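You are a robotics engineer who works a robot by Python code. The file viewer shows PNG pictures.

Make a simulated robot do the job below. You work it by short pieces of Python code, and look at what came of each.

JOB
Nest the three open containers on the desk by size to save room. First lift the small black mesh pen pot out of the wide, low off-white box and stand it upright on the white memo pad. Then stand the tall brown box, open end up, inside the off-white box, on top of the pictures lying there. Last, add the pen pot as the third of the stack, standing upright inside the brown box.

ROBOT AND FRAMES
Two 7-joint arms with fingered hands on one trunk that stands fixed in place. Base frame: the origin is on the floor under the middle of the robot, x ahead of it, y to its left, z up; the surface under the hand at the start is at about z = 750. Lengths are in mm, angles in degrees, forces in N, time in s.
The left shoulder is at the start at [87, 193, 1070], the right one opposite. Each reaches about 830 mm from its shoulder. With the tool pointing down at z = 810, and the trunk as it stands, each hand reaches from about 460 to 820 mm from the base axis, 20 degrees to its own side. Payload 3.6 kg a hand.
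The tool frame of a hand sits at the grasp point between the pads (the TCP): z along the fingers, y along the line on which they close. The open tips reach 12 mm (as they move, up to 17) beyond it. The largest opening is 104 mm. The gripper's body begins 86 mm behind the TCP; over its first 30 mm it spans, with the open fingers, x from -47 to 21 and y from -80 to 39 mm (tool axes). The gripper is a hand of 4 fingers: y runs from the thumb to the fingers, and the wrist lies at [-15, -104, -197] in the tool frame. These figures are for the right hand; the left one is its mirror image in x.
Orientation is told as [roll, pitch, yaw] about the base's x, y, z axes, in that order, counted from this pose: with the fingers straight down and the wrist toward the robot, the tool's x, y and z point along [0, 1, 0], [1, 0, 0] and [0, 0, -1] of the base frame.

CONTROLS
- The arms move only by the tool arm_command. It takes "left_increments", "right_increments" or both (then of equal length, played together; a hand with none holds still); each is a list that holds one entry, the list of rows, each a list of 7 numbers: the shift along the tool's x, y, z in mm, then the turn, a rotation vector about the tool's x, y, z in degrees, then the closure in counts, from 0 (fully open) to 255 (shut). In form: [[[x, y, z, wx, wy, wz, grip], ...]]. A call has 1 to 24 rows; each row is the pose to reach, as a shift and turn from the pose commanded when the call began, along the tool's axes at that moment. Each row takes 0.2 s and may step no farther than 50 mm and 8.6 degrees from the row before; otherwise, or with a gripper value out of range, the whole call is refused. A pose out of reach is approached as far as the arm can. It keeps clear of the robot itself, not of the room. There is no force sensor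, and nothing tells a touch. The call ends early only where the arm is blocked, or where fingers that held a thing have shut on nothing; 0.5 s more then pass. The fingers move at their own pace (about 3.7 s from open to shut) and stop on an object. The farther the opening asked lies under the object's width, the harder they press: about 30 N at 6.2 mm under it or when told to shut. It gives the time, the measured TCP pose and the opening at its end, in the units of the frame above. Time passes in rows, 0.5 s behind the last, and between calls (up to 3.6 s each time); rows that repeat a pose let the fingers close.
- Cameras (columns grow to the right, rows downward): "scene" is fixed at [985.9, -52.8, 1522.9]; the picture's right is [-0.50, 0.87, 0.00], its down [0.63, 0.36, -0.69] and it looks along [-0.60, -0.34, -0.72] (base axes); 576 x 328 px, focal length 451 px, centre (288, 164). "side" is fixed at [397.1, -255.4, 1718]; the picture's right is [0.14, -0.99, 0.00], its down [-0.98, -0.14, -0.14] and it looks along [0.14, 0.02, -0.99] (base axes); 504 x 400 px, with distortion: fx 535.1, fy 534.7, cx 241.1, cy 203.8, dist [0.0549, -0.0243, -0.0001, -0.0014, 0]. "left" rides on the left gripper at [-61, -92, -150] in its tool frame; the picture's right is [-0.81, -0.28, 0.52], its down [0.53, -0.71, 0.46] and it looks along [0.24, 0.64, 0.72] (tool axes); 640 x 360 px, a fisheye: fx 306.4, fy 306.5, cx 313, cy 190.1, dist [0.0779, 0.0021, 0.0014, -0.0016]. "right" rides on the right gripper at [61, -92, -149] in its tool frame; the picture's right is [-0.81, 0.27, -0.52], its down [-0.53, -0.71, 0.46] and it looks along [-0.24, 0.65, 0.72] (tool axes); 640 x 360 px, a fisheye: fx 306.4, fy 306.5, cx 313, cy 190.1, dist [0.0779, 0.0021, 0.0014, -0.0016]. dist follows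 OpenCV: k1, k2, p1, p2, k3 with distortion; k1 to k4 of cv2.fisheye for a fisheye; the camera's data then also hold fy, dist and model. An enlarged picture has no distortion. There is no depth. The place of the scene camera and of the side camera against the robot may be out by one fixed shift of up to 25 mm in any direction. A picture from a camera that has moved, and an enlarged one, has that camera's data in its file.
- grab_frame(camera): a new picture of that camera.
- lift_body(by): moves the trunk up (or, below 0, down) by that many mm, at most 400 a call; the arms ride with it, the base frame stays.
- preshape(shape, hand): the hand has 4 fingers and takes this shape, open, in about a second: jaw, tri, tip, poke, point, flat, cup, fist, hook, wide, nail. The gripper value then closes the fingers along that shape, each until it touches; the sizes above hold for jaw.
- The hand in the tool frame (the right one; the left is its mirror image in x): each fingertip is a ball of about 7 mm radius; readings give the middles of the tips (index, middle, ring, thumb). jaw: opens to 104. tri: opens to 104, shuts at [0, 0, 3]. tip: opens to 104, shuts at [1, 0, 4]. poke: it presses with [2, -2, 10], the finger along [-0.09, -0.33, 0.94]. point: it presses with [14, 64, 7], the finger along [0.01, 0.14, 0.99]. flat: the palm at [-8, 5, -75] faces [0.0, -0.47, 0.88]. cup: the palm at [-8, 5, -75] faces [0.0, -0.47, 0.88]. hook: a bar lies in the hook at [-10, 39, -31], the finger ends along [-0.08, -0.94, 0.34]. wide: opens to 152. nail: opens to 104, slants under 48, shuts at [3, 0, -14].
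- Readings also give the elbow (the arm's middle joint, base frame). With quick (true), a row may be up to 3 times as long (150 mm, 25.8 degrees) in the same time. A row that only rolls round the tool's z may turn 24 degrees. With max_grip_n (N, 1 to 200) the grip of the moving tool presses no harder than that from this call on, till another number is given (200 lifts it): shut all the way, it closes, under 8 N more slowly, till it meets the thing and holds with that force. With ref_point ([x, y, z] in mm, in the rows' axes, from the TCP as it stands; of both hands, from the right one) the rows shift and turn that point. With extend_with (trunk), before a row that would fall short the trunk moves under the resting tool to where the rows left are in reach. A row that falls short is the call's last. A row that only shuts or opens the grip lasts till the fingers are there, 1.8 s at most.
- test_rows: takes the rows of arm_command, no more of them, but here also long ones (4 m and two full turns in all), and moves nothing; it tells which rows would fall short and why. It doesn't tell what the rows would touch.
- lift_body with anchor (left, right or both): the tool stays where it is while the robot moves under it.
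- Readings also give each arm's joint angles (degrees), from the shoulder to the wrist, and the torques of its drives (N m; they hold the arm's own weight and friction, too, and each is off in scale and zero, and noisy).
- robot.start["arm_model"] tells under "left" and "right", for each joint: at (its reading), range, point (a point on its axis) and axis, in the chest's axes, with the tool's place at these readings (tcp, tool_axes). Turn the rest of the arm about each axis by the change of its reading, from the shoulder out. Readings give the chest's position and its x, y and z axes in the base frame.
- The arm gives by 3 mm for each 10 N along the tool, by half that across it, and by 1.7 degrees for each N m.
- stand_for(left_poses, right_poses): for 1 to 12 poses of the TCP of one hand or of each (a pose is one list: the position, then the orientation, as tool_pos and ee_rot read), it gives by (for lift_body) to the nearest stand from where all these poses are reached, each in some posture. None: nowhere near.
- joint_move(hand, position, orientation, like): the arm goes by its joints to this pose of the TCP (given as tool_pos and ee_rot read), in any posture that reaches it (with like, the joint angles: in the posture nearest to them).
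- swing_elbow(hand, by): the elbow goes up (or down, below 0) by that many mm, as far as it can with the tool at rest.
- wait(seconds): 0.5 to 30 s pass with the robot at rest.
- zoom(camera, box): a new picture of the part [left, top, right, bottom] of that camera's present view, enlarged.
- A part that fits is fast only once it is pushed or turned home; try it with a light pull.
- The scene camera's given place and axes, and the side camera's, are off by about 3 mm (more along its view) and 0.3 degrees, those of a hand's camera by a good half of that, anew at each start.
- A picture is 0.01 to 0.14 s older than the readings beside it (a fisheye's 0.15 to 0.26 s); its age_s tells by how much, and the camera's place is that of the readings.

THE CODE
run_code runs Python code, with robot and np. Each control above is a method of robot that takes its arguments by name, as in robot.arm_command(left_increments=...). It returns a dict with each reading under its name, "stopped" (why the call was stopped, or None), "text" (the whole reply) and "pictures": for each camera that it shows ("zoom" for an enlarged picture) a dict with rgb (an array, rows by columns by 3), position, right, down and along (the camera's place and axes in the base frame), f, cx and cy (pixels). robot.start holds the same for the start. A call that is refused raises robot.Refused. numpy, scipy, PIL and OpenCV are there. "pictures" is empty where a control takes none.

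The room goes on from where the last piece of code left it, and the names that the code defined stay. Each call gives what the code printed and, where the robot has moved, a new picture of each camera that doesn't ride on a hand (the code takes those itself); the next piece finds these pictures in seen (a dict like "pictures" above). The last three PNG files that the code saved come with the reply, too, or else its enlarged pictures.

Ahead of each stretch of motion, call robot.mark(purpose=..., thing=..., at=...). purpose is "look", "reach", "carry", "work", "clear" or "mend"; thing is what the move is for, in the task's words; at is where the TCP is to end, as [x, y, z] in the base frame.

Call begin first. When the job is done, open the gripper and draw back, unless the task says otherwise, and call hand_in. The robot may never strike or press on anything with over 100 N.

Request:
begin()

```text
The code runs in /workdir/runs/start0.
time: 0.0
left_tool_pos: [522.8, -43.4, 1053.0]
left_ee_rot: [0.0, 0.0, 0.1]
left_finger_gap: 103.5
left_shape: jaw
left_fingertips: [[-5.5, 58.5, 3.0], [10.6, 58.3, 3.8], [27.7, 59.6, 0.5], [-0.4, -60.0, 2.7]]
left_joint angles: [127.2, 9.3, -59.1, 98.4, 56.8, -115.2, 72.2]
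left_joint torques: [13.38, 0.39, 6.42, -0.45, -0.64, 0.25, 0.07]
left_elbow: [398.7, 220.3, 1099.2]
right_tool_pos: [396.0, -425.9, 1064.2]
right_ee_rot: [0.0, 0.0, -0.1]
right_finger_gap: 103.5
right_shape: jaw
right_fingertips: [[5.7, 58.1, 3.2], [-10.7, 58.4, 4.3], [-28.3, 58.6, 0.2], [0.4, -58.7, 2.4]]
right_joint angles: [71.7, 124.7, -22.9, 114.3, 117.1, -58.6, 9.3]
right_joint torques: [2.71, 9.47, 5.33, -4.37, -0.09, 0.75, 0.07]
right_elbow: [5.8, -455.7, 1217.2]
trunk travel left (down, up): [-299.0, 237.0]
chest position: [70.0, -0.5, 1081.8]
chest axes: [[0.8263, 0.0, -0.5632], [0.0, 1.0, 0.0], [0.5632, 0.0, 0.8263]]
at 0 s; pictures: scene, side
```

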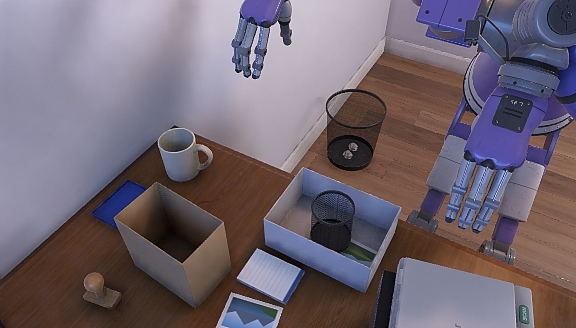

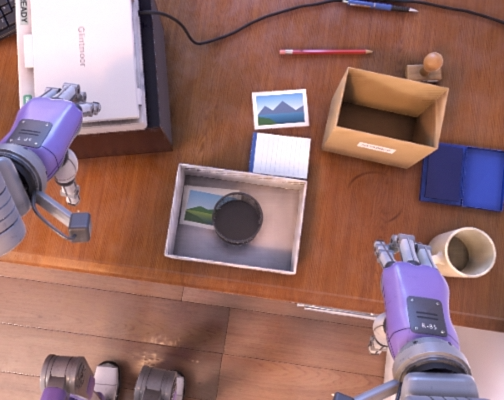

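```python
import json
from PIL import Image
print({k:v for k,v in robot.start.items() if k not in ('pictures','text')})
for k,p in robot.start['pictures'].items():
    print(k,{a:b for a,b in p.items() if a!='rgb'})
Z={}
def zoom(cam,box,name):
    r=robot.zoom(camera=cam,box=box)
    p=r['pictures']['zoom']
    Z[name]=p
    Image.fromarray(p['rgb']).save(name+'.png')
    print(name,p['rgb'].shape,{a:b for a,b in p.items() if a!='rgb'})
    return p
zoom('side',[150,115,330,295],'s_box')
zoom('side',[300,40,480,220],'s_brown')
zoom('scene',[225,150,415,320],'c_box')
```

```text
{'stopped': None, 'time': 0.0, 'left_tool_pos': [522.8, -43.4, 1053.0], 'left_ee_rot': [0.0, 0.0, 0.1], 'left_finger_gap': 103.5, 'left_shape': 'jaw', 'left_fingertips': [[-5.5, 58.5, 3.0], [10.6, 58.3, 3.8], [27.7, 59.6, 0.5], [-0.4, -60.0, 2.7]], 'left_joint angles': [127.2, 9.3, -59.1, 98.4, 56.8, -115.2, 72.2], 'left_joint torques': [13.38, 0.39, 6.42, -0.45, -0.64, 0.25, 0.07], 'left_elbow': [398.7, 220.3, 1099.2], 'right_tool_pos': [396.0, -425.9, 1064.2], 'right_ee_rot': [0.0, 0.0, -0.1], 'right_finger_gap': 103.5, 'right_shape': 'jaw', 'right_fingertips': [[5.7, 58.1, 3.2], [-10.7, 58.4, 4.3], [-28.3, 58.6, 0.2], [0.4, -58.7, 2.4]], 'right_joint angles': [71.7, 124.7, -22.9, 114.3, 117.1, -58.6, 9.3], 'right_joint torques': [2.71, 9.47, 5.33, -4.37, -0.09, 0.75, 0.07], 'right_elbow': [5.8, -455.7, 1217.2], 'trunk travel left (down, up)': [-299.0, 237.0], 'chest position': [70.0, -0.5, 1081.8], 'chest axes': [[0.8263, 0.0, -0.5632], [0.0, 1.0, 0.0], [0.5632, 0.0, 0.8263]], 'arm_model': {'left': {'at': [127.22, 9.31, -59.14, 98.42, 56.82, -115.17, 72.17], 'range': [[-66.0, 170.0], [-23.0, 147.0], [-147.0, 147.0], [2.0, 144.0], [-164.0, 164.0], [-115.0, 115.0], [-172.0, 172.0]], 'point': [[20.0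, 124.6, 0.0], [20.0, 192.6, 0.0], [93.6, 207.7, 55.9], [259.3, 218.4, 200.6], [252.3, 140.0, 256.8], [191.1, -28.8, 335.0], [243.2, -28.7, 317.3]], 'axis': [[0.0, -1.0, 0.0], [-0.6049, 0.0, 0.7963], [-0.7858, -0.1617, -0.5969], [0.5853, -0.5062, -0.6334], [0.3127, 0.8617, -0.3996], [-0.3058, -0.307, -0.9012], [-0.9469, -0.0007, 0.3216]], 'slides': [False, False, False, False, False, False, False], 'tcp': [388.4, -43.6, 230.7], 'tool_axes': [[-0.001, 1.0, -0.0006], [0.8267, 0.0012, 0.5627], [0.5627, 0.0, -0.8267]]}, 'right': {'at': [71.67, 124.74, -22.93, 114.31, 117.13, -58.59, 9.29], 'range': [[-66.0, 170.0], [-23.0, 147.0], [-147.0, 147.0], [2.0, 144.0], [-164.0, 164.0], [-115.0, 115.0], [-172.0, 172.0]], 'point': [[20.0, -124.6, 0.0], [20.0, -192.6, 0.0], [-30.6, -269.5, 16.8], [-131.5, -455.5, 78.5], [-68.3, -467.5, 150.7], [81.2, -440.8, 274.3], [133.3, -440.9, 256.7]], 'axis': [[0.0, -1.0, 0.0], [-0.3145, 0.0, -0.9492], [-0.5409, -0.8218, 0.1792], [-0.5958, 0.5248, 0.6079], [0.7637, 0.136, 0.6311], [0.0505, -0.9872, 0.1516], [0.9473, -0.0008, -0.3204]], 'slides': [False, False, False, False, False, False, False], 'tcp': [278.7, -425.9, 170.3], 'tool_axes': [[0.0013, 1.0, 0.0013], [0.8259, -0.0018, 0.5638], [0.5638, 0.0004, -0.8259]]}}}
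scene {'position': array([ 985.9,  -52.8, 1522.9]), 'right': array([-0.4991,  0.8665,  0.    ]), 'down': array([ 0.6271,  0.3612, -0.6902]), 'along': array([-0.598 , -0.3445, -0.7237]), 'f': 450.6, 'cx': 288.0, 'cy': 164.0, 'age_s': 0.024}
right {'position': array([ 305.3, -364.1, 1214.8]), 'right': array([ 0.273 , -0.8106,  0.518 ]), 'down': array([-0.7141, -0.5316, -0.4555]), 'along': array([ 0.6446, -0.2455, -0.724 ]), 'f': 306.4, 'cx': 313.0, 'cy': 190.1, 'fy': 306.5, 'dist': array([ 0.0779,  0.0021,  0.0014, -0.0016]), 'model': 'fisheye', 'age_s': 0.219}
left {'position': array([ 428.8, -106.1, 1202. ]), 'right': array([-0.2727, -0.8119, -0.5162]), 'down': array([-0.715,  0.53 , -0.456]), 'along': array([ 0.6438,  0.2448, -0.725 ]), 'f': 306.4, 'cx': 313.0, 'cy': 190.1, 'fy': 306.5, 'dist': array([ 0.0779,  0.0021,  0.0014, -0.0016]), 'model': 'fisheye', 'age_s': 0.212}
side {'position': array([ 397.1, -255.4, 1718. ]), 'right': array([ 0.1391, -0.9903,  0.    ]), 'down': array([-0.9808, -0.1378, -0.1381]), 'along': array([ 0.1367,  0.0192, -0.9904]), 'f': 535.1, 'cx': 241.1, 'cy': 203.8, 'fy': 534.7, 'dist': array([ 0.0549, -0.0243, -0.0001, -0.0014,  0.    ]), 'model': 'radial', 'age_s': 0.041}
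s_box (396, 504, 3) {'position': array([ 397.1, -255.4, 1718. ]), 'right': array([ 0.1391, -0.9903,  0.    ]), 'down': array([-0.9808, -0.1378, -0.1381]), 'along': array([ 0.1367,  0.0192, -0.9904]), 'f': 1176.7, 'cx': 254.2, 'cy': 195.1, 'age_s': 0.041}
s_brown (396, 504, 3) {'position': array([ 397.1, -255.4, 1718. ]), 'right': array([ 0.1391, -0.9903,  0.    ]), 'down': array([-0.9808, -0.1378, -0.1381]), 'along': array([ 0.1367,  0.0192, -0.9904]), 'f': 1180.5, 'cx': -74.3, 'cy': 359.7, 'age_s': 0.041}
c_box (328, 576, 3) {'position': array([ 985.9,  -52.8, 1522.9]), 'right': array([-0.4991,  0.8665,  0.    ]), 'down': array([ 0.6271,  0.3612, -0.6902]), 'along': array([-0.598 , -0.3445, -0.7237]), 'f': 869.4, 'cx': 226.3, 'cy': 27.0, 'age_s': 0.024}
at 0 s; pictures: s_box.png, s_brown.png, c_box.png
```

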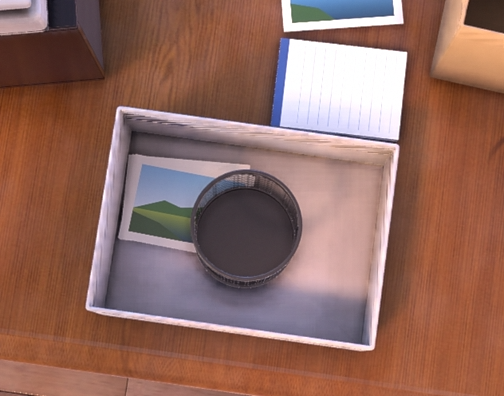

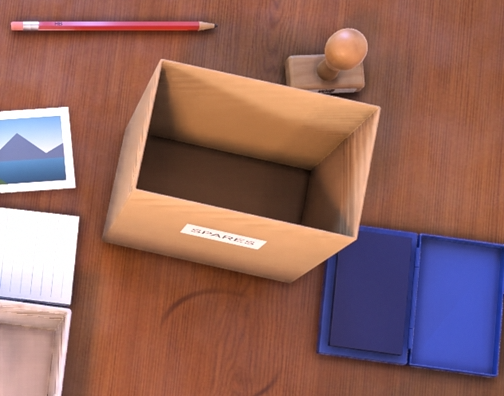

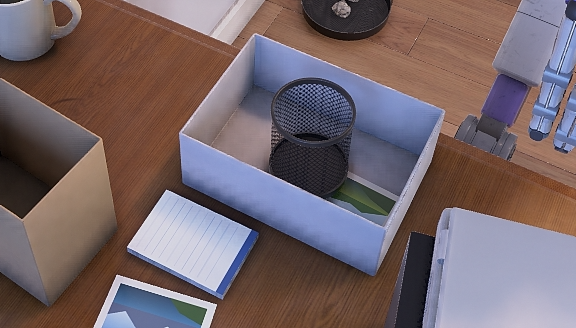

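```python
zoom('scene',[95,170,255,315],'c_brown')
for c in ('left','right'):
    p=robot.grab_frame(camera=c)['pictures'][c]
    Z[c+'0']=p
    Image.fromarray(p['rgb']).resize((1280,720),Image.LANCZOS).save(c+'0.png')
```

```text
c_brown (328, 576, 3) {'position': array([ 985.9,  -52.8, 1522.9]), 'right': array([-0.4991,  0.8665,  0.    ]), 'down': array([ 0.6271,  0.3612, -0.6902]), 'along': array([-0.598 , -0.3445, -0.7237]), 'f': 1019.3, 'cx': 543.6, 'cy': -13.6, 'age_s': 0.024}
at 0 s; pictures: c_brown.png, left0.png, right0.png
```

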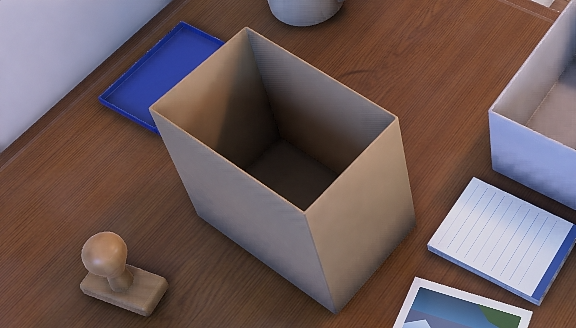

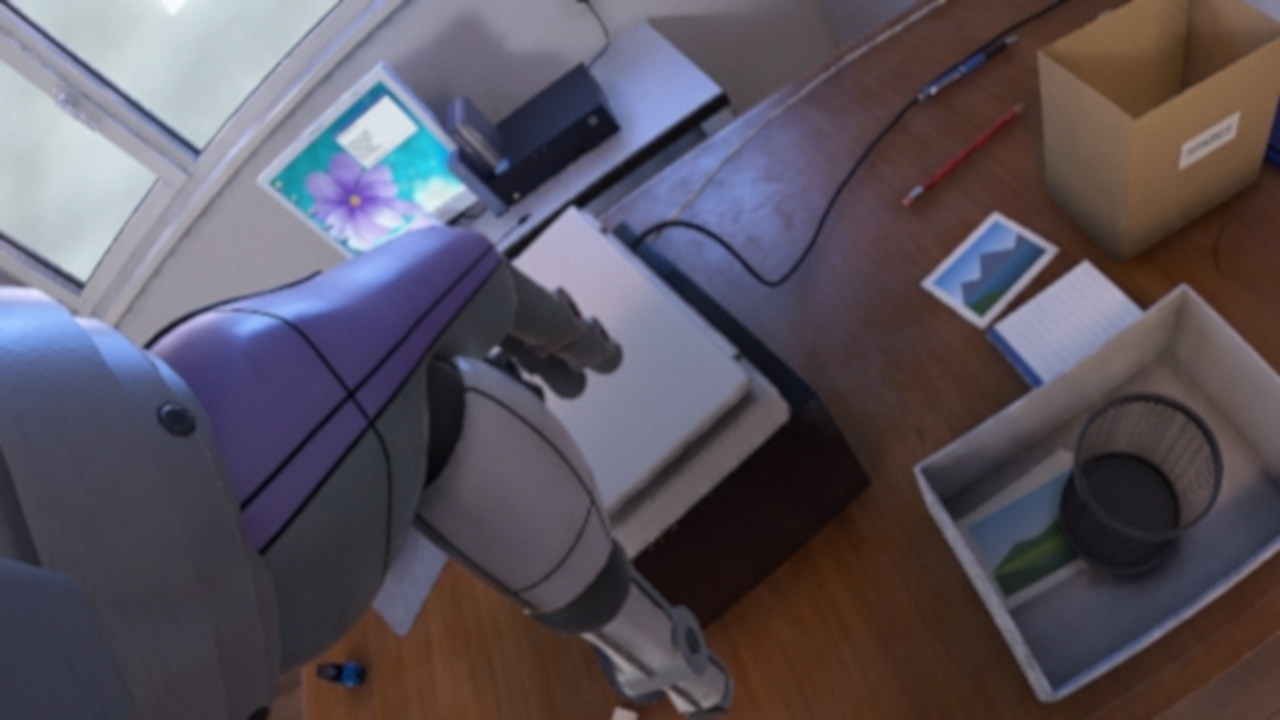

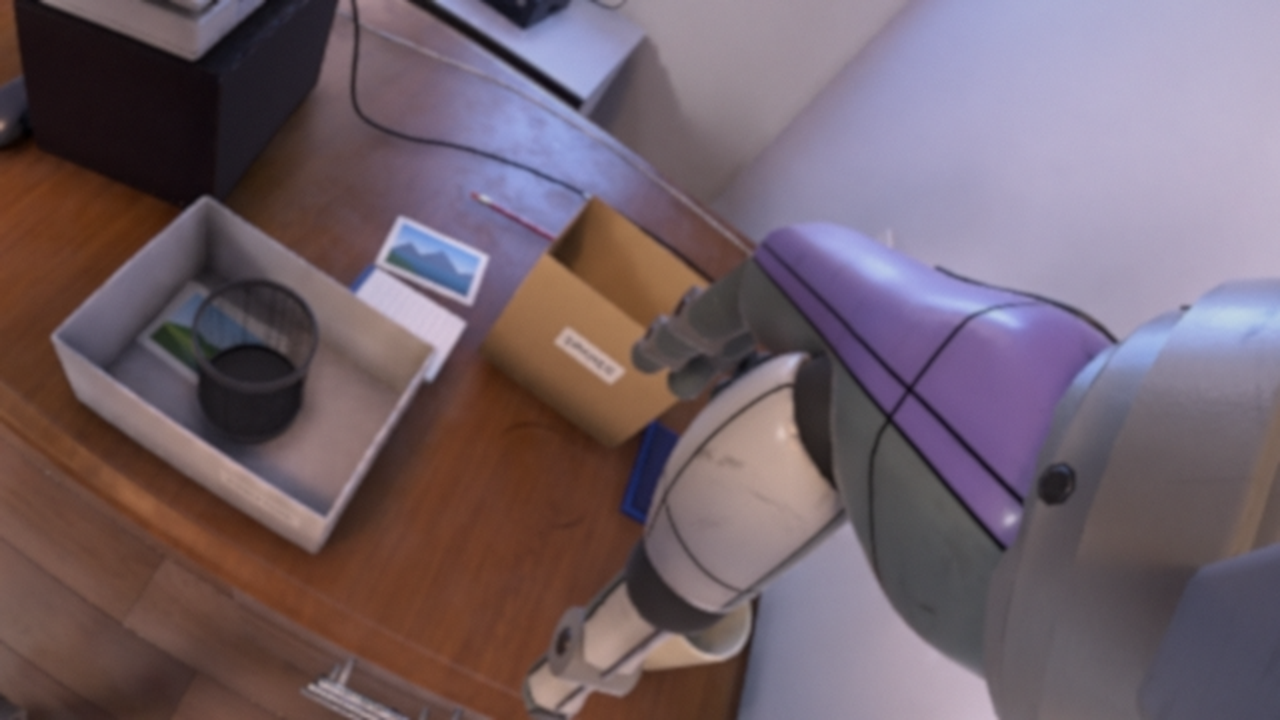

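```python
import cv2
def ray(p,u,v):
    fx=p['f'];fy=p.get('fy',fx)
    K=np.array([[fx,0,p['cx']],[0,fy,p['cy']],[0,0,1.]])
    pt=np.array([[[u,v]]],float)
    m=p.get('model')
    if m=='fisheye': x,y=cv2.fisheye.undistortPoints(pt,K,np.array(p['dist'],float))[0,0]
    elif m=='radial': x,y=cv2.undistortPoints(pt,K,np.array(p['dist'],float))[0,0]
    else: x,y=(u-p['cx'])/fx,(v-p['cy'])/fy
    d=x*np.array(p['right'])+y*np.array(p['down'])+np.array(p['along'])
    return np.array(p['position'],float),d/np.linalg.norm(d)
def proj(p,X,shift=(0,0,0)):
    X=np.atleast_2d(np.array(X,float))-np.array(p['position'])-np.array(shift)
    c=np.stack([X@p['right'],X@p['down'],X@p['along']],1)
    fx=p['f'];fy=p.get('fy',fx)
    K=np.array([[fx,0,p['cx']],[0,fy,p['cy']],[0,0,1.]])
    m=p.get('model')
    if m=='fisheye': return cv2.fisheye.projectPoints(c[None],np.zeros(3),np.zeros(3),K,np.array(p['dist'],float))[0][0]
    if m=='radial': return cv2.projectPoints(c,np.zeros(3),np.zeros(3),K,np.array(p['dist'],float))[0][:,0]
    return np.stack([c[:,0]/c[:,2]*fx+p['cx'],c[:,1]/c[:,2]*fy+p['cy']],1)
def zoom(cam,box,name,s=2):
    r=robot.zoom(camera=cam,box=box)
    p=r['pictures']['zoom']; p['cam']=cam
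    Z[name]=p
    h,w=p['rgb'].shape[:2]
    Image.fromarray(p['rgb']).resize((w*s,h*s),Image.LANCZOS).save(name+'.png')
    print(name,p['rgb'].shape,{a:b for a,b in p.items() if a!='rgb'})
    return p
zoom('left',[440,120,640,360],'l_box')
zoom('right',[10,85,260,285],'r_box')
zoom('left',[450,0,640,170],'l_brown')
```

```text
l_box (640, 640, 3) {'position': array([ 428.8, -106.1, 1202. ]), 'right': array([-0.2727, -0.8119, -0.5162]), 'down': array([-0.715,  0.53 , -0.456]), 'along': array([ 0.6438,  0.2448, -0.725 ]), 'f': 493.9, 'cx': -215.8, 'cy': 179.9, 'age_s': 0.212, 'cam': 'left'}
r_box (640, 640, 3) {'position': array([ 305.3, -364.1, 1214.8]), 'right': array([ 0.273 , -0.8106,  0.518 ]), 'down': array([-0.7141, -0.5316, -0.4555]), 'along': array([ 0.6446, -0.2455, -0.724 ]), 'f': 527.4, 'cx': 731.7, 'cy': 333.0, 'age_s': 0.219, 'cam': 'right'}
l_brown (640, 640, 3) {'position': array([ 428.8, -106.1, 1202. ]), 'right': array([-0.2727, -0.8119, -0.5162]), 'down': array([-0.715,  0.53 , -0.456]), 'along': array([ 0.6438,  0.2448, -0.725 ]), 'f': 308.4, 'cx': -21.5, 'cy': 661.2, 'age_s': 0.212, 'cam': 'left'}
at 0 s; pictures: l_box.png, r_box.png, l_brown.png
```

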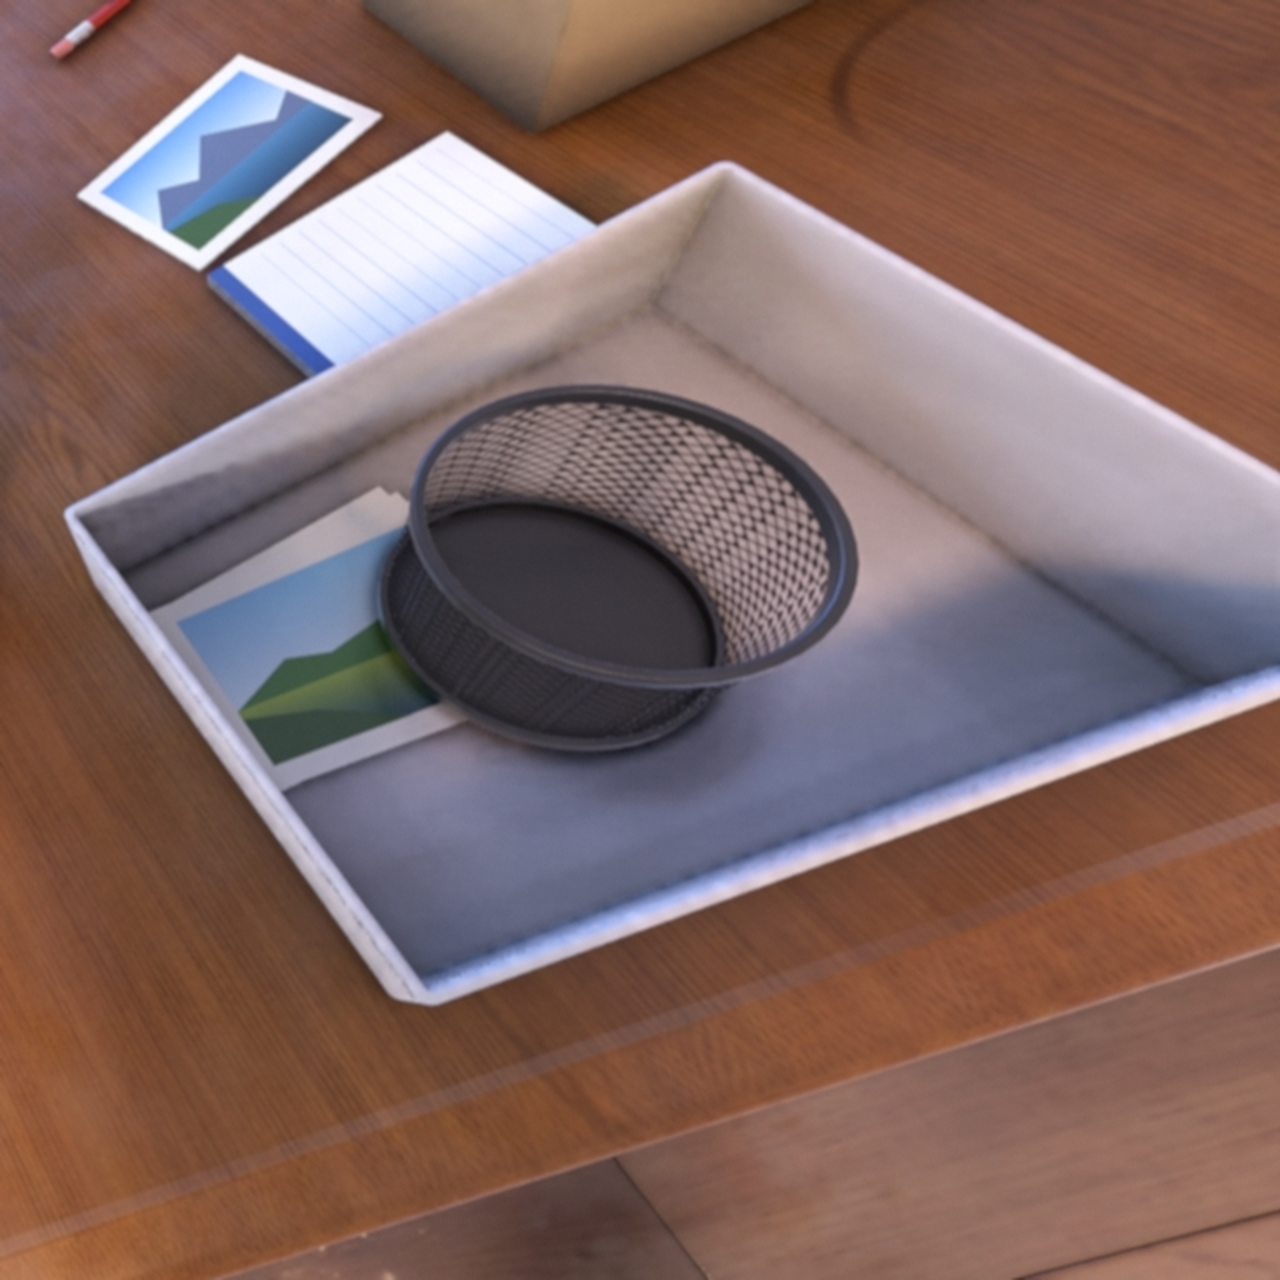

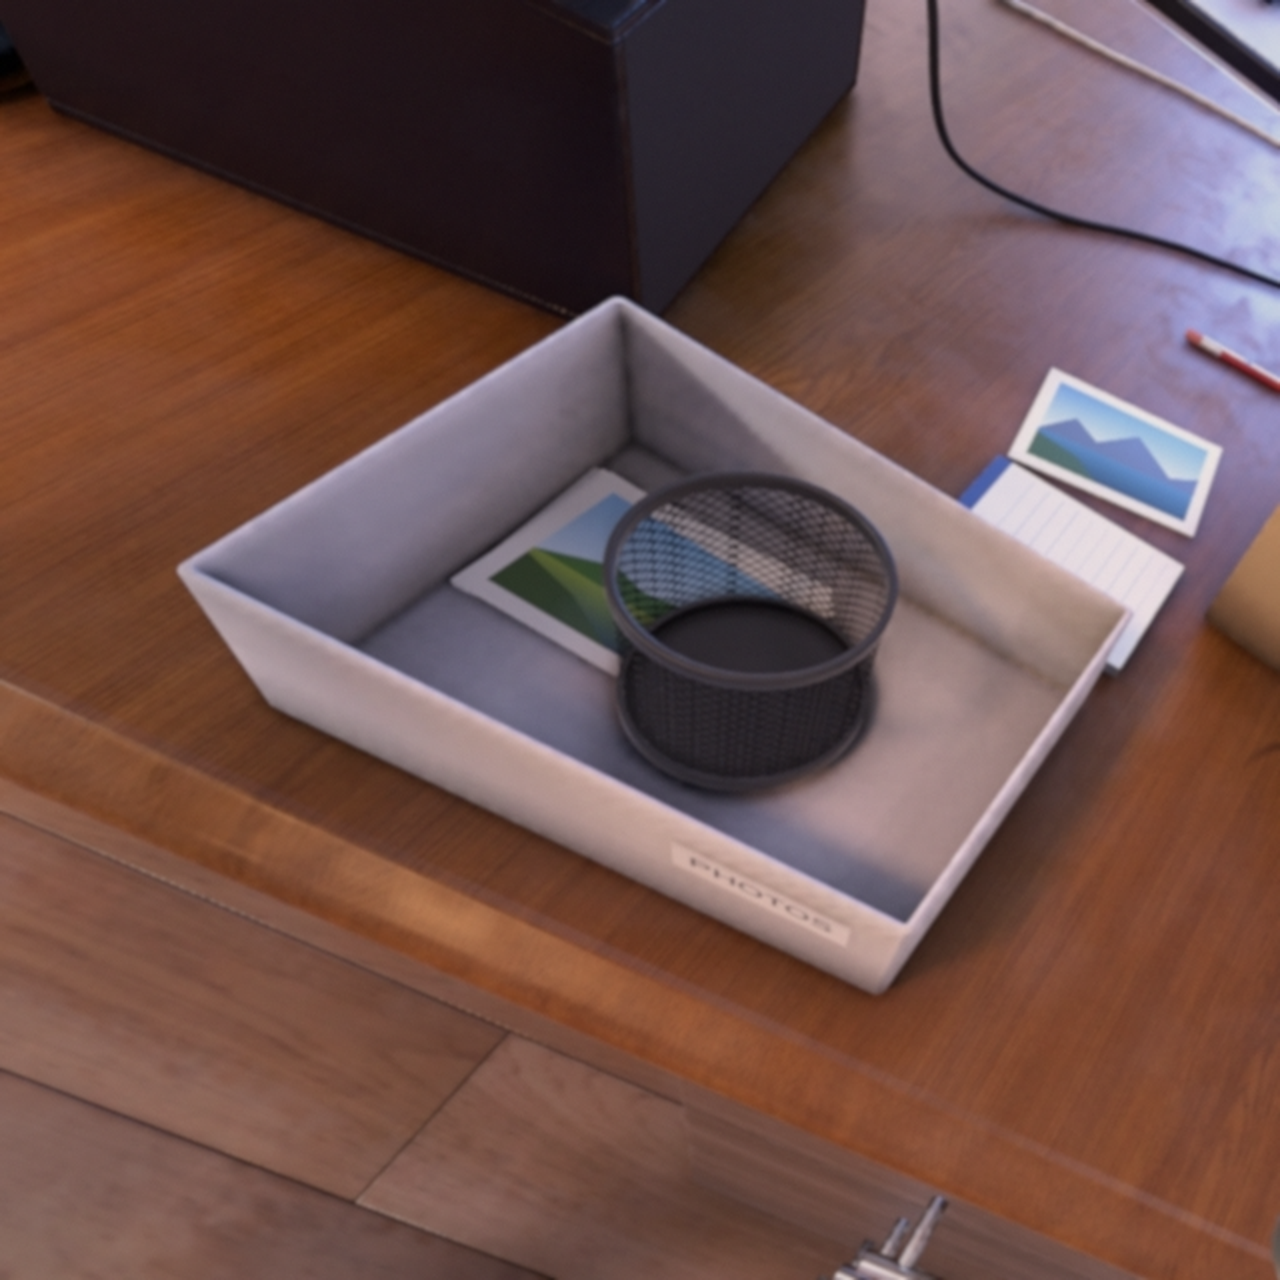

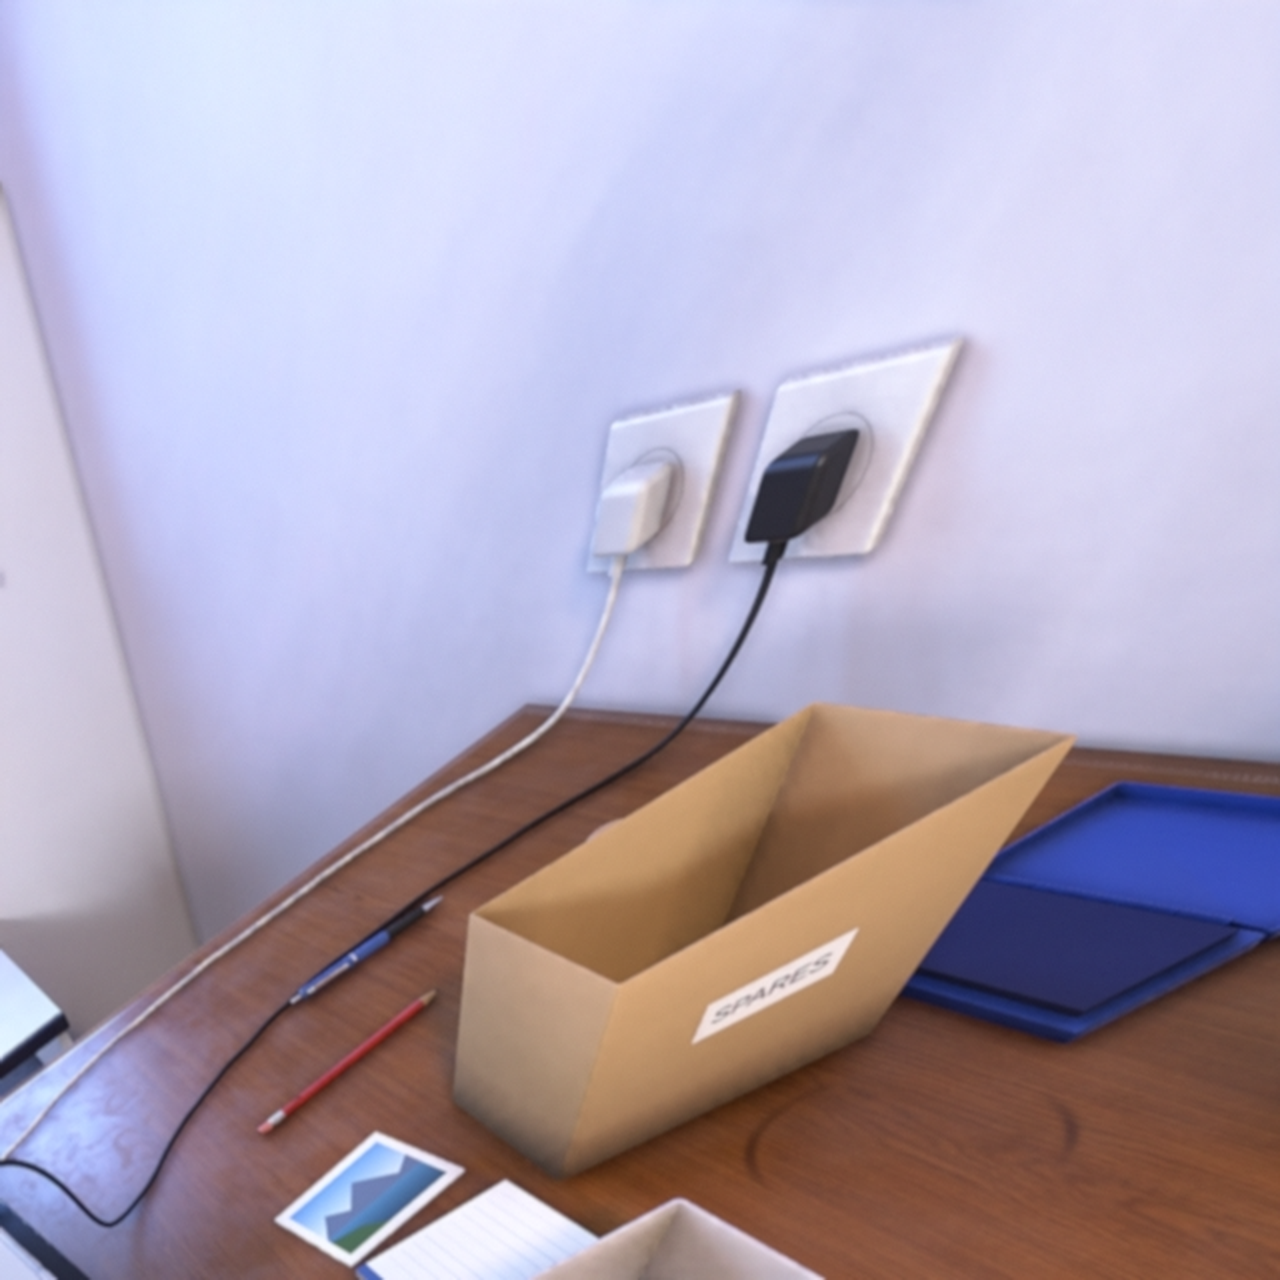

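```python
zoom('side',[155,150,315,285],'s_box2')
zoom('side',[240,60,455,190],'s_brown2')
zoom('right',[175,85,370,235],'r_brown')
```

```text
s_box2 (396, 504, 3) {'position': array([ 397.1, -255.4, 1718. ]), 'right': array([ 0.1391, -0.9903,  0.    ]), 'down': array([-0.9808, -0.1378, -0.1381]), 'along': array([ 0.1367,  0.0192, -0.9904]), 'f': 1568.9, 'cx': 269.6, 'cy': 157.6, 'age_s': 0.041, 'cam': 'side'}
s_brown2 (396, 504, 3) {'position': array([ 397.1, -255.4, 1718. ]), 'right': array([ 0.1391, -0.9903,  0.    ]), 'down': array([-0.9808, -0.1378, -0.1381]), 'along': array([ 0.1367,  0.0192, -0.9904]), 'f': 1262.5, 'cx': 2.5, 'cy': 383.0, 'age_s': 0.041, 'cam': 'side'}
r_brown (640, 640, 3) {'position': array([ 305.3, -364.1, 1214.8]), 'right': array([ 0.273 , -0.8106,  0.518 ]), 'down': array([-0.7141, -0.5316, -0.4555]), 'along': array([ 0.6446, -0.2455, -0.724 ]), 'f': 935.1, 'cx': 459.0, 'cy': 421.8, 'age_s': 0.219, 'cam': 'right'}
at 0 s; pictures: s_box2.png, s_brown2.png, r_brown.png
```

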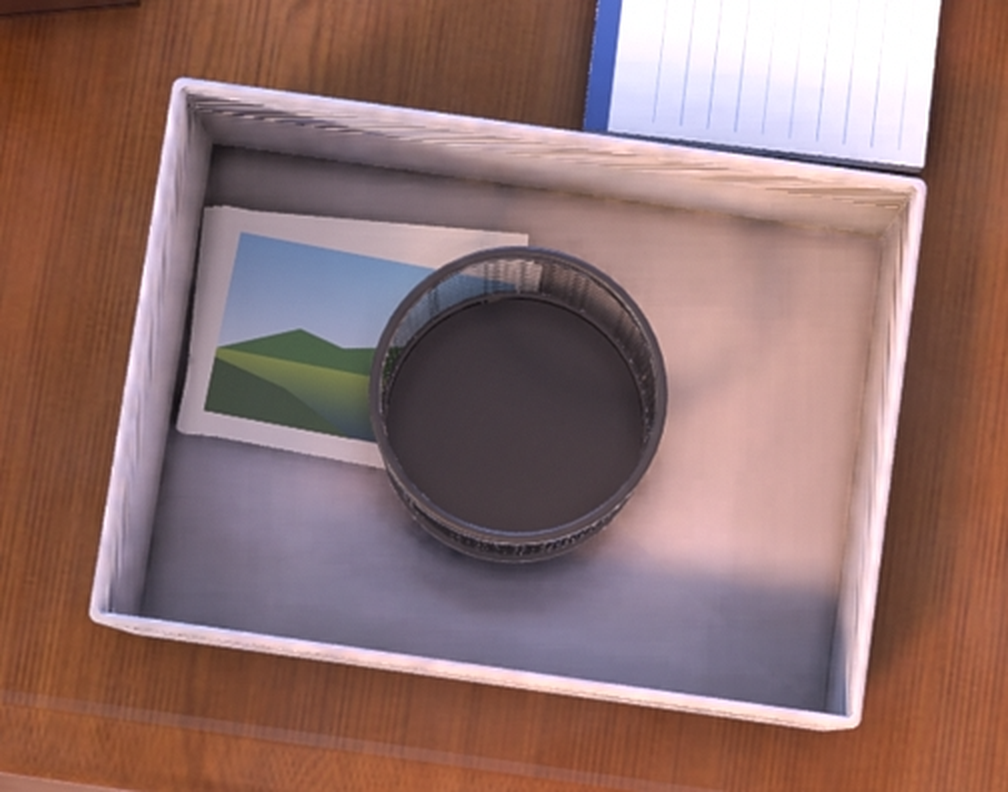

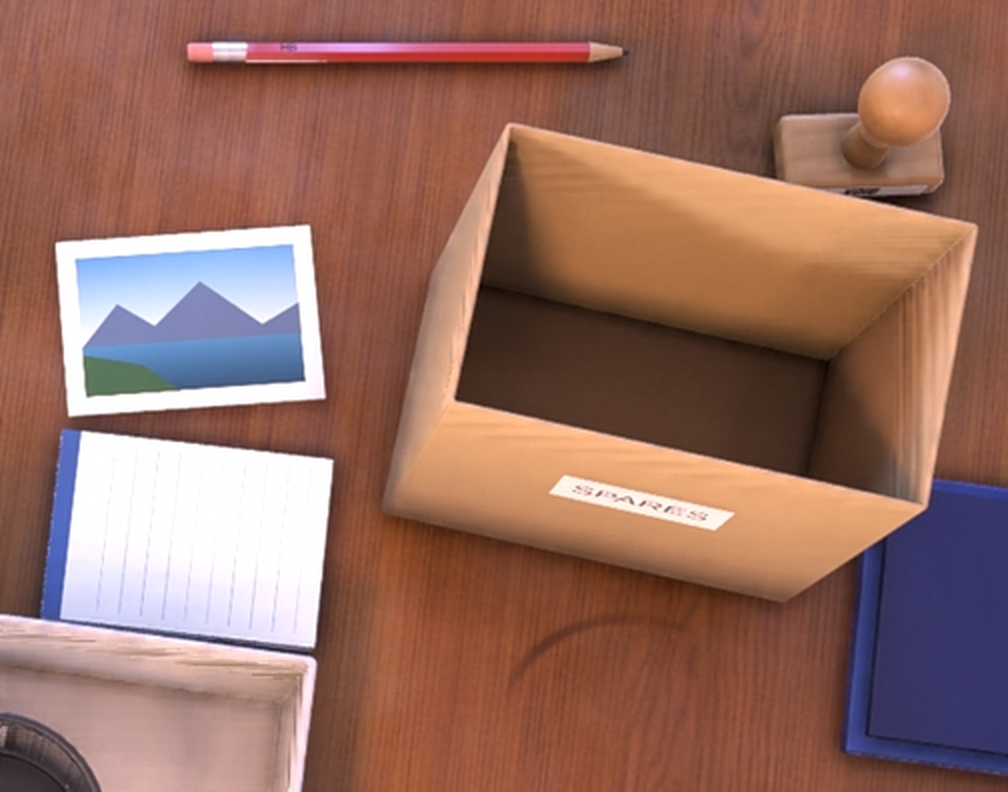

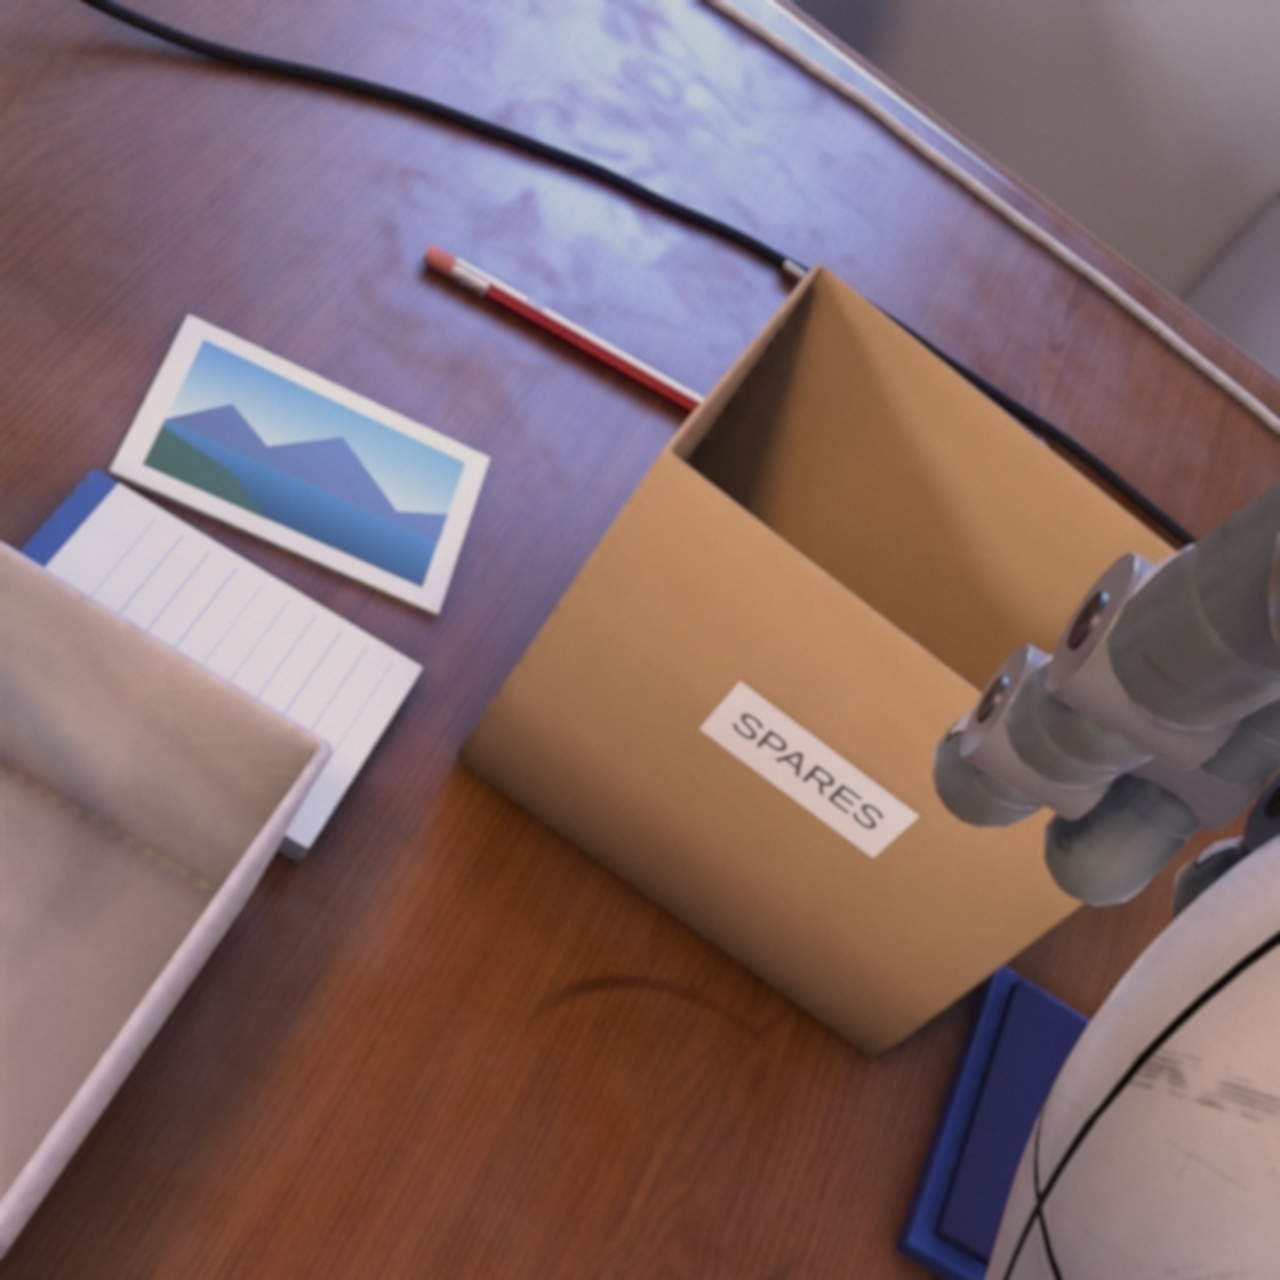

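```python
zoom('scene',[255,160,410,298],'c_box2')
zoom('scene',[105,175,240,312],'c_brown2')
zoom('scene',[205,240,315,328],'c_pad2')
```

```text
c_box2 (328, 576, 3) {'position': array([ 985.9,  -52.8, 1522.9]), 'right': array([-0.4991,  0.8665,  0.    ]), 'down': array([ 0.6271,  0.3612, -0.6902]), 'along': array([-0.598 , -0.3445, -0.7237]), 'f': 1071.0, 'cx': 182.2, 'cy': 9.5, 'age_s': 0.024, 'cam': 'scene'}
c_brown2 (328, 576, 3) {'position': array([ 985.9,  -52.8, 1522.9]), 'right': array([-0.4991,  0.8665,  0.    ]), 'down': array([ 0.6271,  0.3612, -0.6902]), 'along': array([-0.598 , -0.3445, -0.7237]), 'f': 1078.8, 'cx': 564.5, 'cy': -26.3, 'age_s': 0.024, 'cam': 'scene'}
c_pad2 (328, 576, 3) {'position': array([ 985.9,  -52.8, 1522.9]), 'right': array([-0.4991,  0.8665,  0.    ]), 'down': array([ 0.6271,  0.3612, -0.6902]), 'along': array([-0.598 , -0.3445, -0.7237]), 'f': 1679.5, 'cx': 392.4, 'cy': -283.3, 'age_s': 0.024, 'cam': 'scene'}
at 0 s; pictures: c_box2.png, c_brown2.png, c_pad2.png
```

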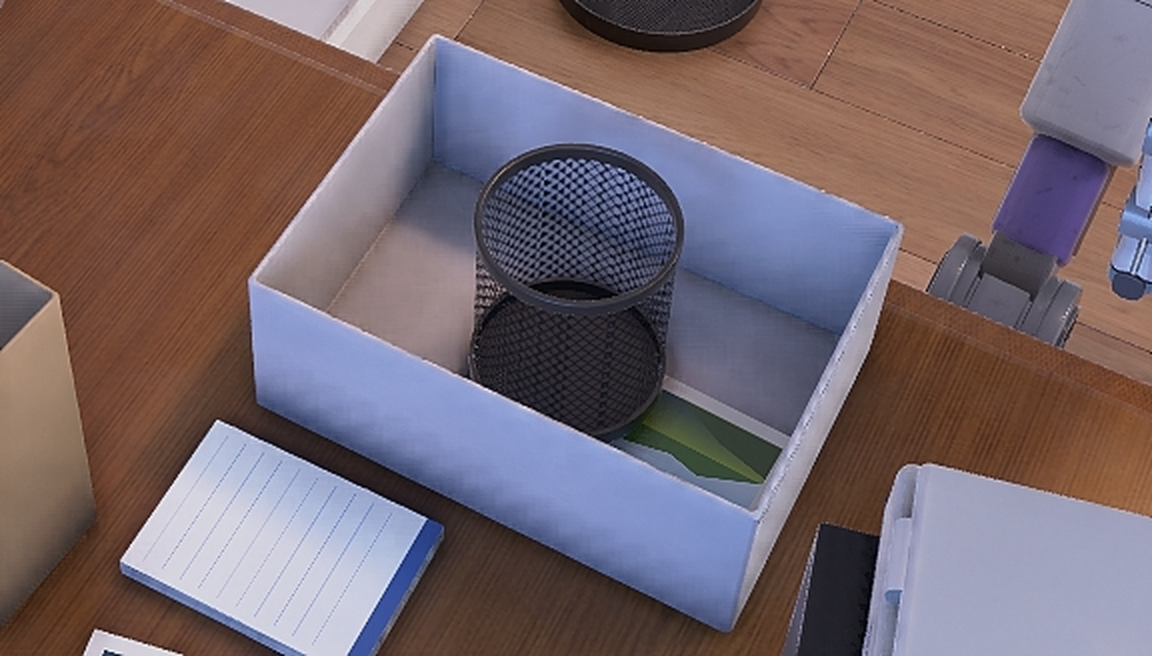

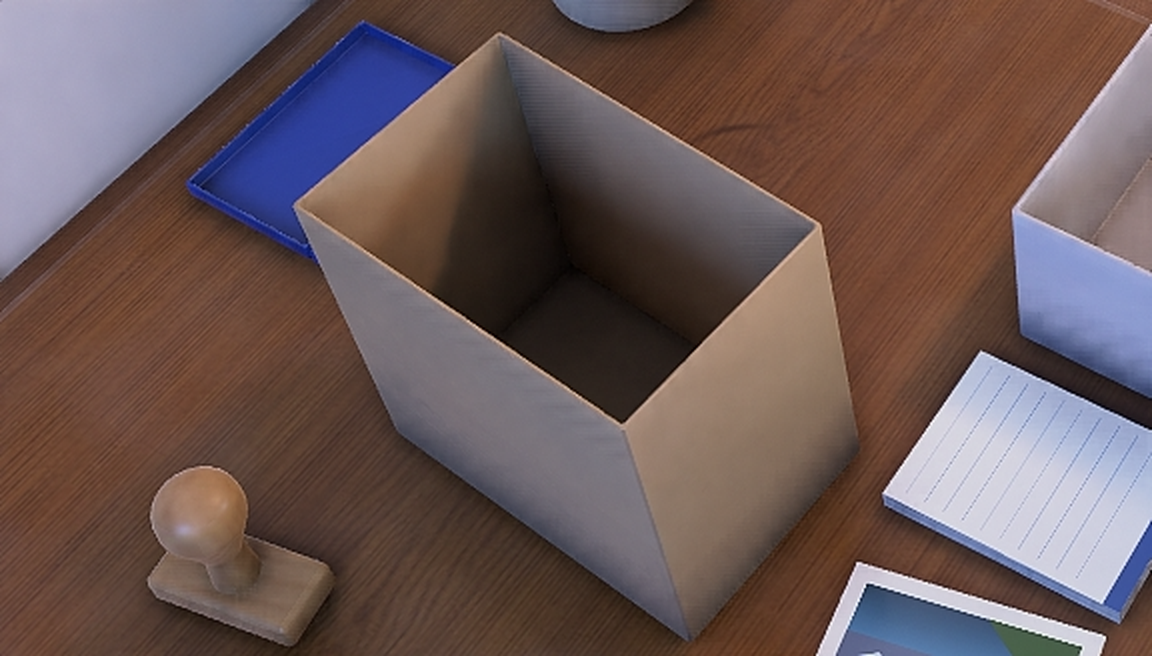

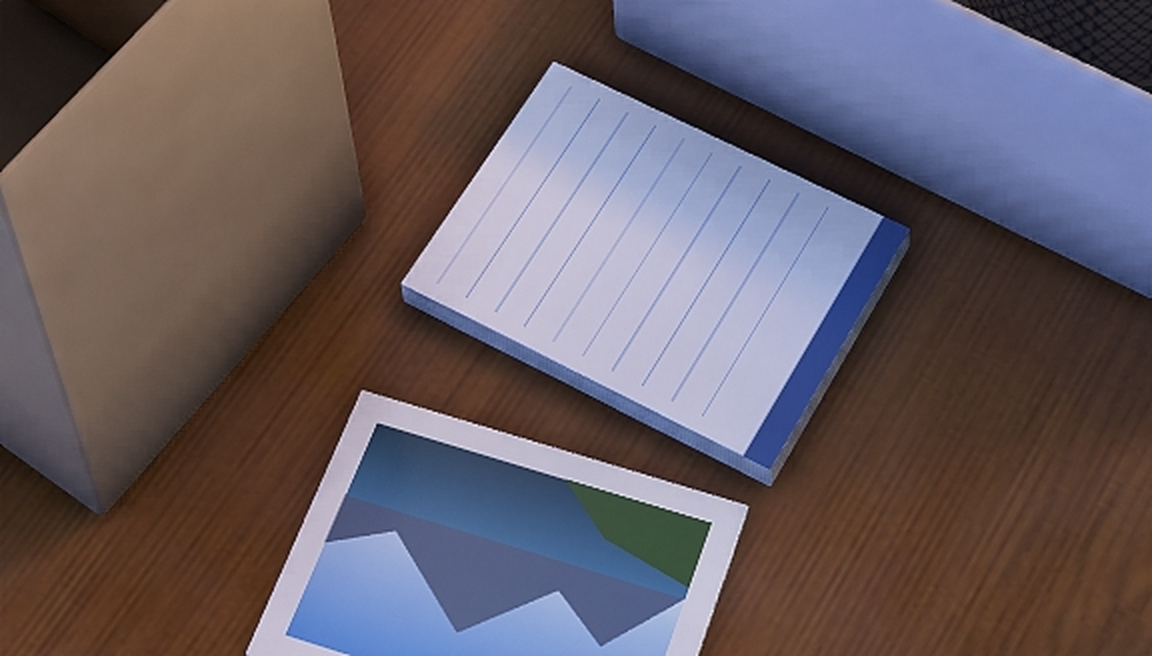

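```python
from scipy.optimize import least_squares
from scipy.spatial.transform import Rotation as Rot
obs={
'W_FL':dict(s_box2=(180,82),c_box2=(757,515),l_box=(70,512),r_box=(617,299)),
'W_FR':dict(s_box2=(921,185),c_box2=(252,279),l_box=(727,165),r_box=(1128,613),r_brown=(325,745)),
'W_NL':dict(s_box2=(95,615),c_box2=(900,226),l_box=(430,997),r_box=(184,570)),
'W_NR':dict(s_box2=(855,721),c_box2=(437,38),r_box=(908,928)),
'P_FL':dict(s_brown2=(55,242),r_brown=(189,314),l_box=(78,195)),
'P_FR':dict(s_brown2=(309,225),r_brown=(490,457),l_box=(240,54),c_pad2=(246,653)),
'P_NR':dict(s_brown2=(326,399),r_brown=(438,614),l_box=(382,116),c_pad2=(362,391)),
'P_NL':dict(s_brown2=(69,416),r_brown=(109,470),l_box=(200,270),c_pad2=(748,507)),
'M_FR':dict(s_brown2=(333,460),r_brown=(423,667),l_box=(447,131),c_pad2=(402,285)),
'M_NR':dict(s_brown2=(316,648),r_brown=(305,848),c_pad2=(554,62)),
'M_FL':dict(s_brown2=(62,430),r_brown=(95,470),l_box=(208,275),c_pad2=(771,469)),
'M_NL':dict(c_pad2=(910,230),s_brown2=(41,617)),
'B_FL':dict(s_brown2=(511,125),c_brown2=(624,428),r_brown=(820,267),l_brown=(472,915)),
'B_FR':dict(s_brown2=(975,226),c_brown2=(296,206),l_brown=(813,704)),
'B_NR':dict(s_brown2=(923,506),c_brown2=(500,34),l_brown=(1074,737)),
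'B_NL':dict(s_brown2=(453,402),c_brown2=(819,224),r_brown=(671,451),l_brown=(620,985)),
'b_NL':dict(s_brown2=(383,511),c_brown2=(859,445),r_brown=(459,760),l_box=(537,133)),
'b_NR':dict(s_brown2=(784,602),r_brown=(876,1058),l_brown=(872,1035)),
'b_FL':dict(c_brown2=(691,641),l_brown=(453,1100)),
'w_FL':dict(s_box2=(213,146),r_box=(632,442)),
'w_FR':dict(s_box2=(880,236),l_box=(655,303)),
'q_NL':dict(s_box2=(205,411),r_box=(489,579),l_box=(274,765)),
'q_FL':dict(s_box2=(240,232),r_box=(614,492),l_box=(177,622)),
}
cams=['side','scene','left','right']
names=list(obs)
def corr(p,dp,dr):
    q=dict(p);R=Rot.from_rotvec(np.radians(dr)).as_matrix()
    q['position']=np.array(p['position'])+dp
    for k in('right','down','along'): q[k]=R@np.array(p[k])
    return q
def tri(rs):
    A=np.zeros((3,3));b=np.zeros(3)
    for o,d in rs:
        M=np.eye(3)-np.outer(d,d);A+=M;b+=M@o
    return np.linalg.solve(A,b)
X0=np.array([tri([ray(Z[k],u/2,v/2) for k,(u,v) in obs[n].items()]) for n in names])
def unpack(x):
    sh=x[:3];C={}
    for i,c in enumerate(cams):
        C[c]=(x[3+6*i:6+6*i]+(sh if i<2 else 0),x[6+6*i:9+6*i])
    return C,x[27:].reshape(-1,3)
def res(x):
    C,X=unpack(x);r=[]
    for n,P in zip(names,X):
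        for k,(u,v) in obs[n].items():
            o,d=ray(corr(Z[k],*C[Z[k]['cam']]),u/2,v/2)
            e=(P-o)-d*((P-o)@d)
            r+=list(e/0.5)
    r+=list(x[:3]/15)
    for i in range(4):
        s=1 if i<2 else .55
        r+=list(x[3+6*i:6+6*i]/(2.5*s))+list(x[6+6*i:9+6*i]/(0.25*s))
    return np.array(r)
sol=least_squares(res,np.r_[np.zeros(27),X0.ravel()],loss='soft_l1')
C,X=unpack(sol.x);PT=dict(zip(names,X))
np.set_printoptions(precision=1,suppress=True)
print(sol.x[:3],{c:(a,np.round(b,2).tolist()) for c,(a,b) in C.items()},np.sqrt(np.mean(sol.fun**2)))
for n in names: print(n,PT[n])
for a,b in [('W_FL','W_FR'),('W_NL','W_NR'),('W_FL','W_NL'),('W_FR','W_NR'),('B_FL','B_FR'),('B_NL','B_NR'),('B_FL','B_NL'),('B_FR','B_NR'),('b_NL','b_NR'),('b_FL','b_NL'),('M_FL','M_FR'),('M_FR','M_NR')]:
    d=PT[a]-PT[b];print(a,b,round(np.linalg.norm(d),1),round(np.degrees(np.arctan2(d[1],d[0])),1))
```

```text
[ -3.   -4.4 -12.8] {'side': (array([ -3.3,  -4. , -13.8]), [-0.19, -0.07, 0.02]), 'scene': (array([ -2.9,  -4.8, -12.1]), [-0.09, 0.09, -0.17]), 'left': (array([-0. ,  0.2,  0.5]), [-0.04, 0.02, 0.01]), 'right': (array([ 0.1, -0.1, -0.4]), [0.1, 0.01, 0.04])} 0.3941734518099566
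W_FL [ 565.7 -135.7  835.9]
W_FR [ 566.1 -346.5  835.7]
W_NL [ 414.9 -136.2  835.5]
W_NR [ 415.7 -346.7  835. ]
P_FL [ 734.4 -234.9  752.8]
P_FR [ 755.1 -332.4  753.3]
P_NR [ 686.9 -347.1  752.4]
P_NL [ 665.9 -249.4  752.4]
M_FR [ 661.  -352.4  759.5]
M_NR [ 586.9 -354.5  759.1]
M_FL [ 658.  -247.9  759.4]
M_NL [ 584.2 -249.8  758.7]
B_FL [ 743.2 -383.4  900. ]
B_FR [ 730.2 -540.   900.4]
B_NR [ 632.7 -531.6  900.5]
B_NL [ 645.9 -375.2  901. ]
b_NL [ 644.8 -375.5  752.1]
b_NR [ 631.3 -532.   752. ]
b_FL [ 743.8 -382.9  751.9]
w_FL [ 564.5 -137.2  752.5]
w_FR [ 563.9 -344.   758.8]
q_NL [ 482.9 -147.5  755.4]
q_FL [ 538.5 -150.1  756.1]
W_FL W_FR 210.8 90.1
W_NL W_NR 210.5 90.2
W_FL W_NL 150.8 0.2
W_FR W_NR 150.5 0.1
B_FL B_FR 157.1 85.3
B_NL B_NR 156.9 85.2
B_FL B_NL 97.6 -4.8
B_FR B_NR 97.8 -4.9
b_NL b_NR 157.1 85.1
b_FL b_NL 99.2 -4.3
M_FL M_FR 104.6 91.7
M_FR M_NR 74.1 1.6
at 0 s; pictures: none, as the robot has not moved
```

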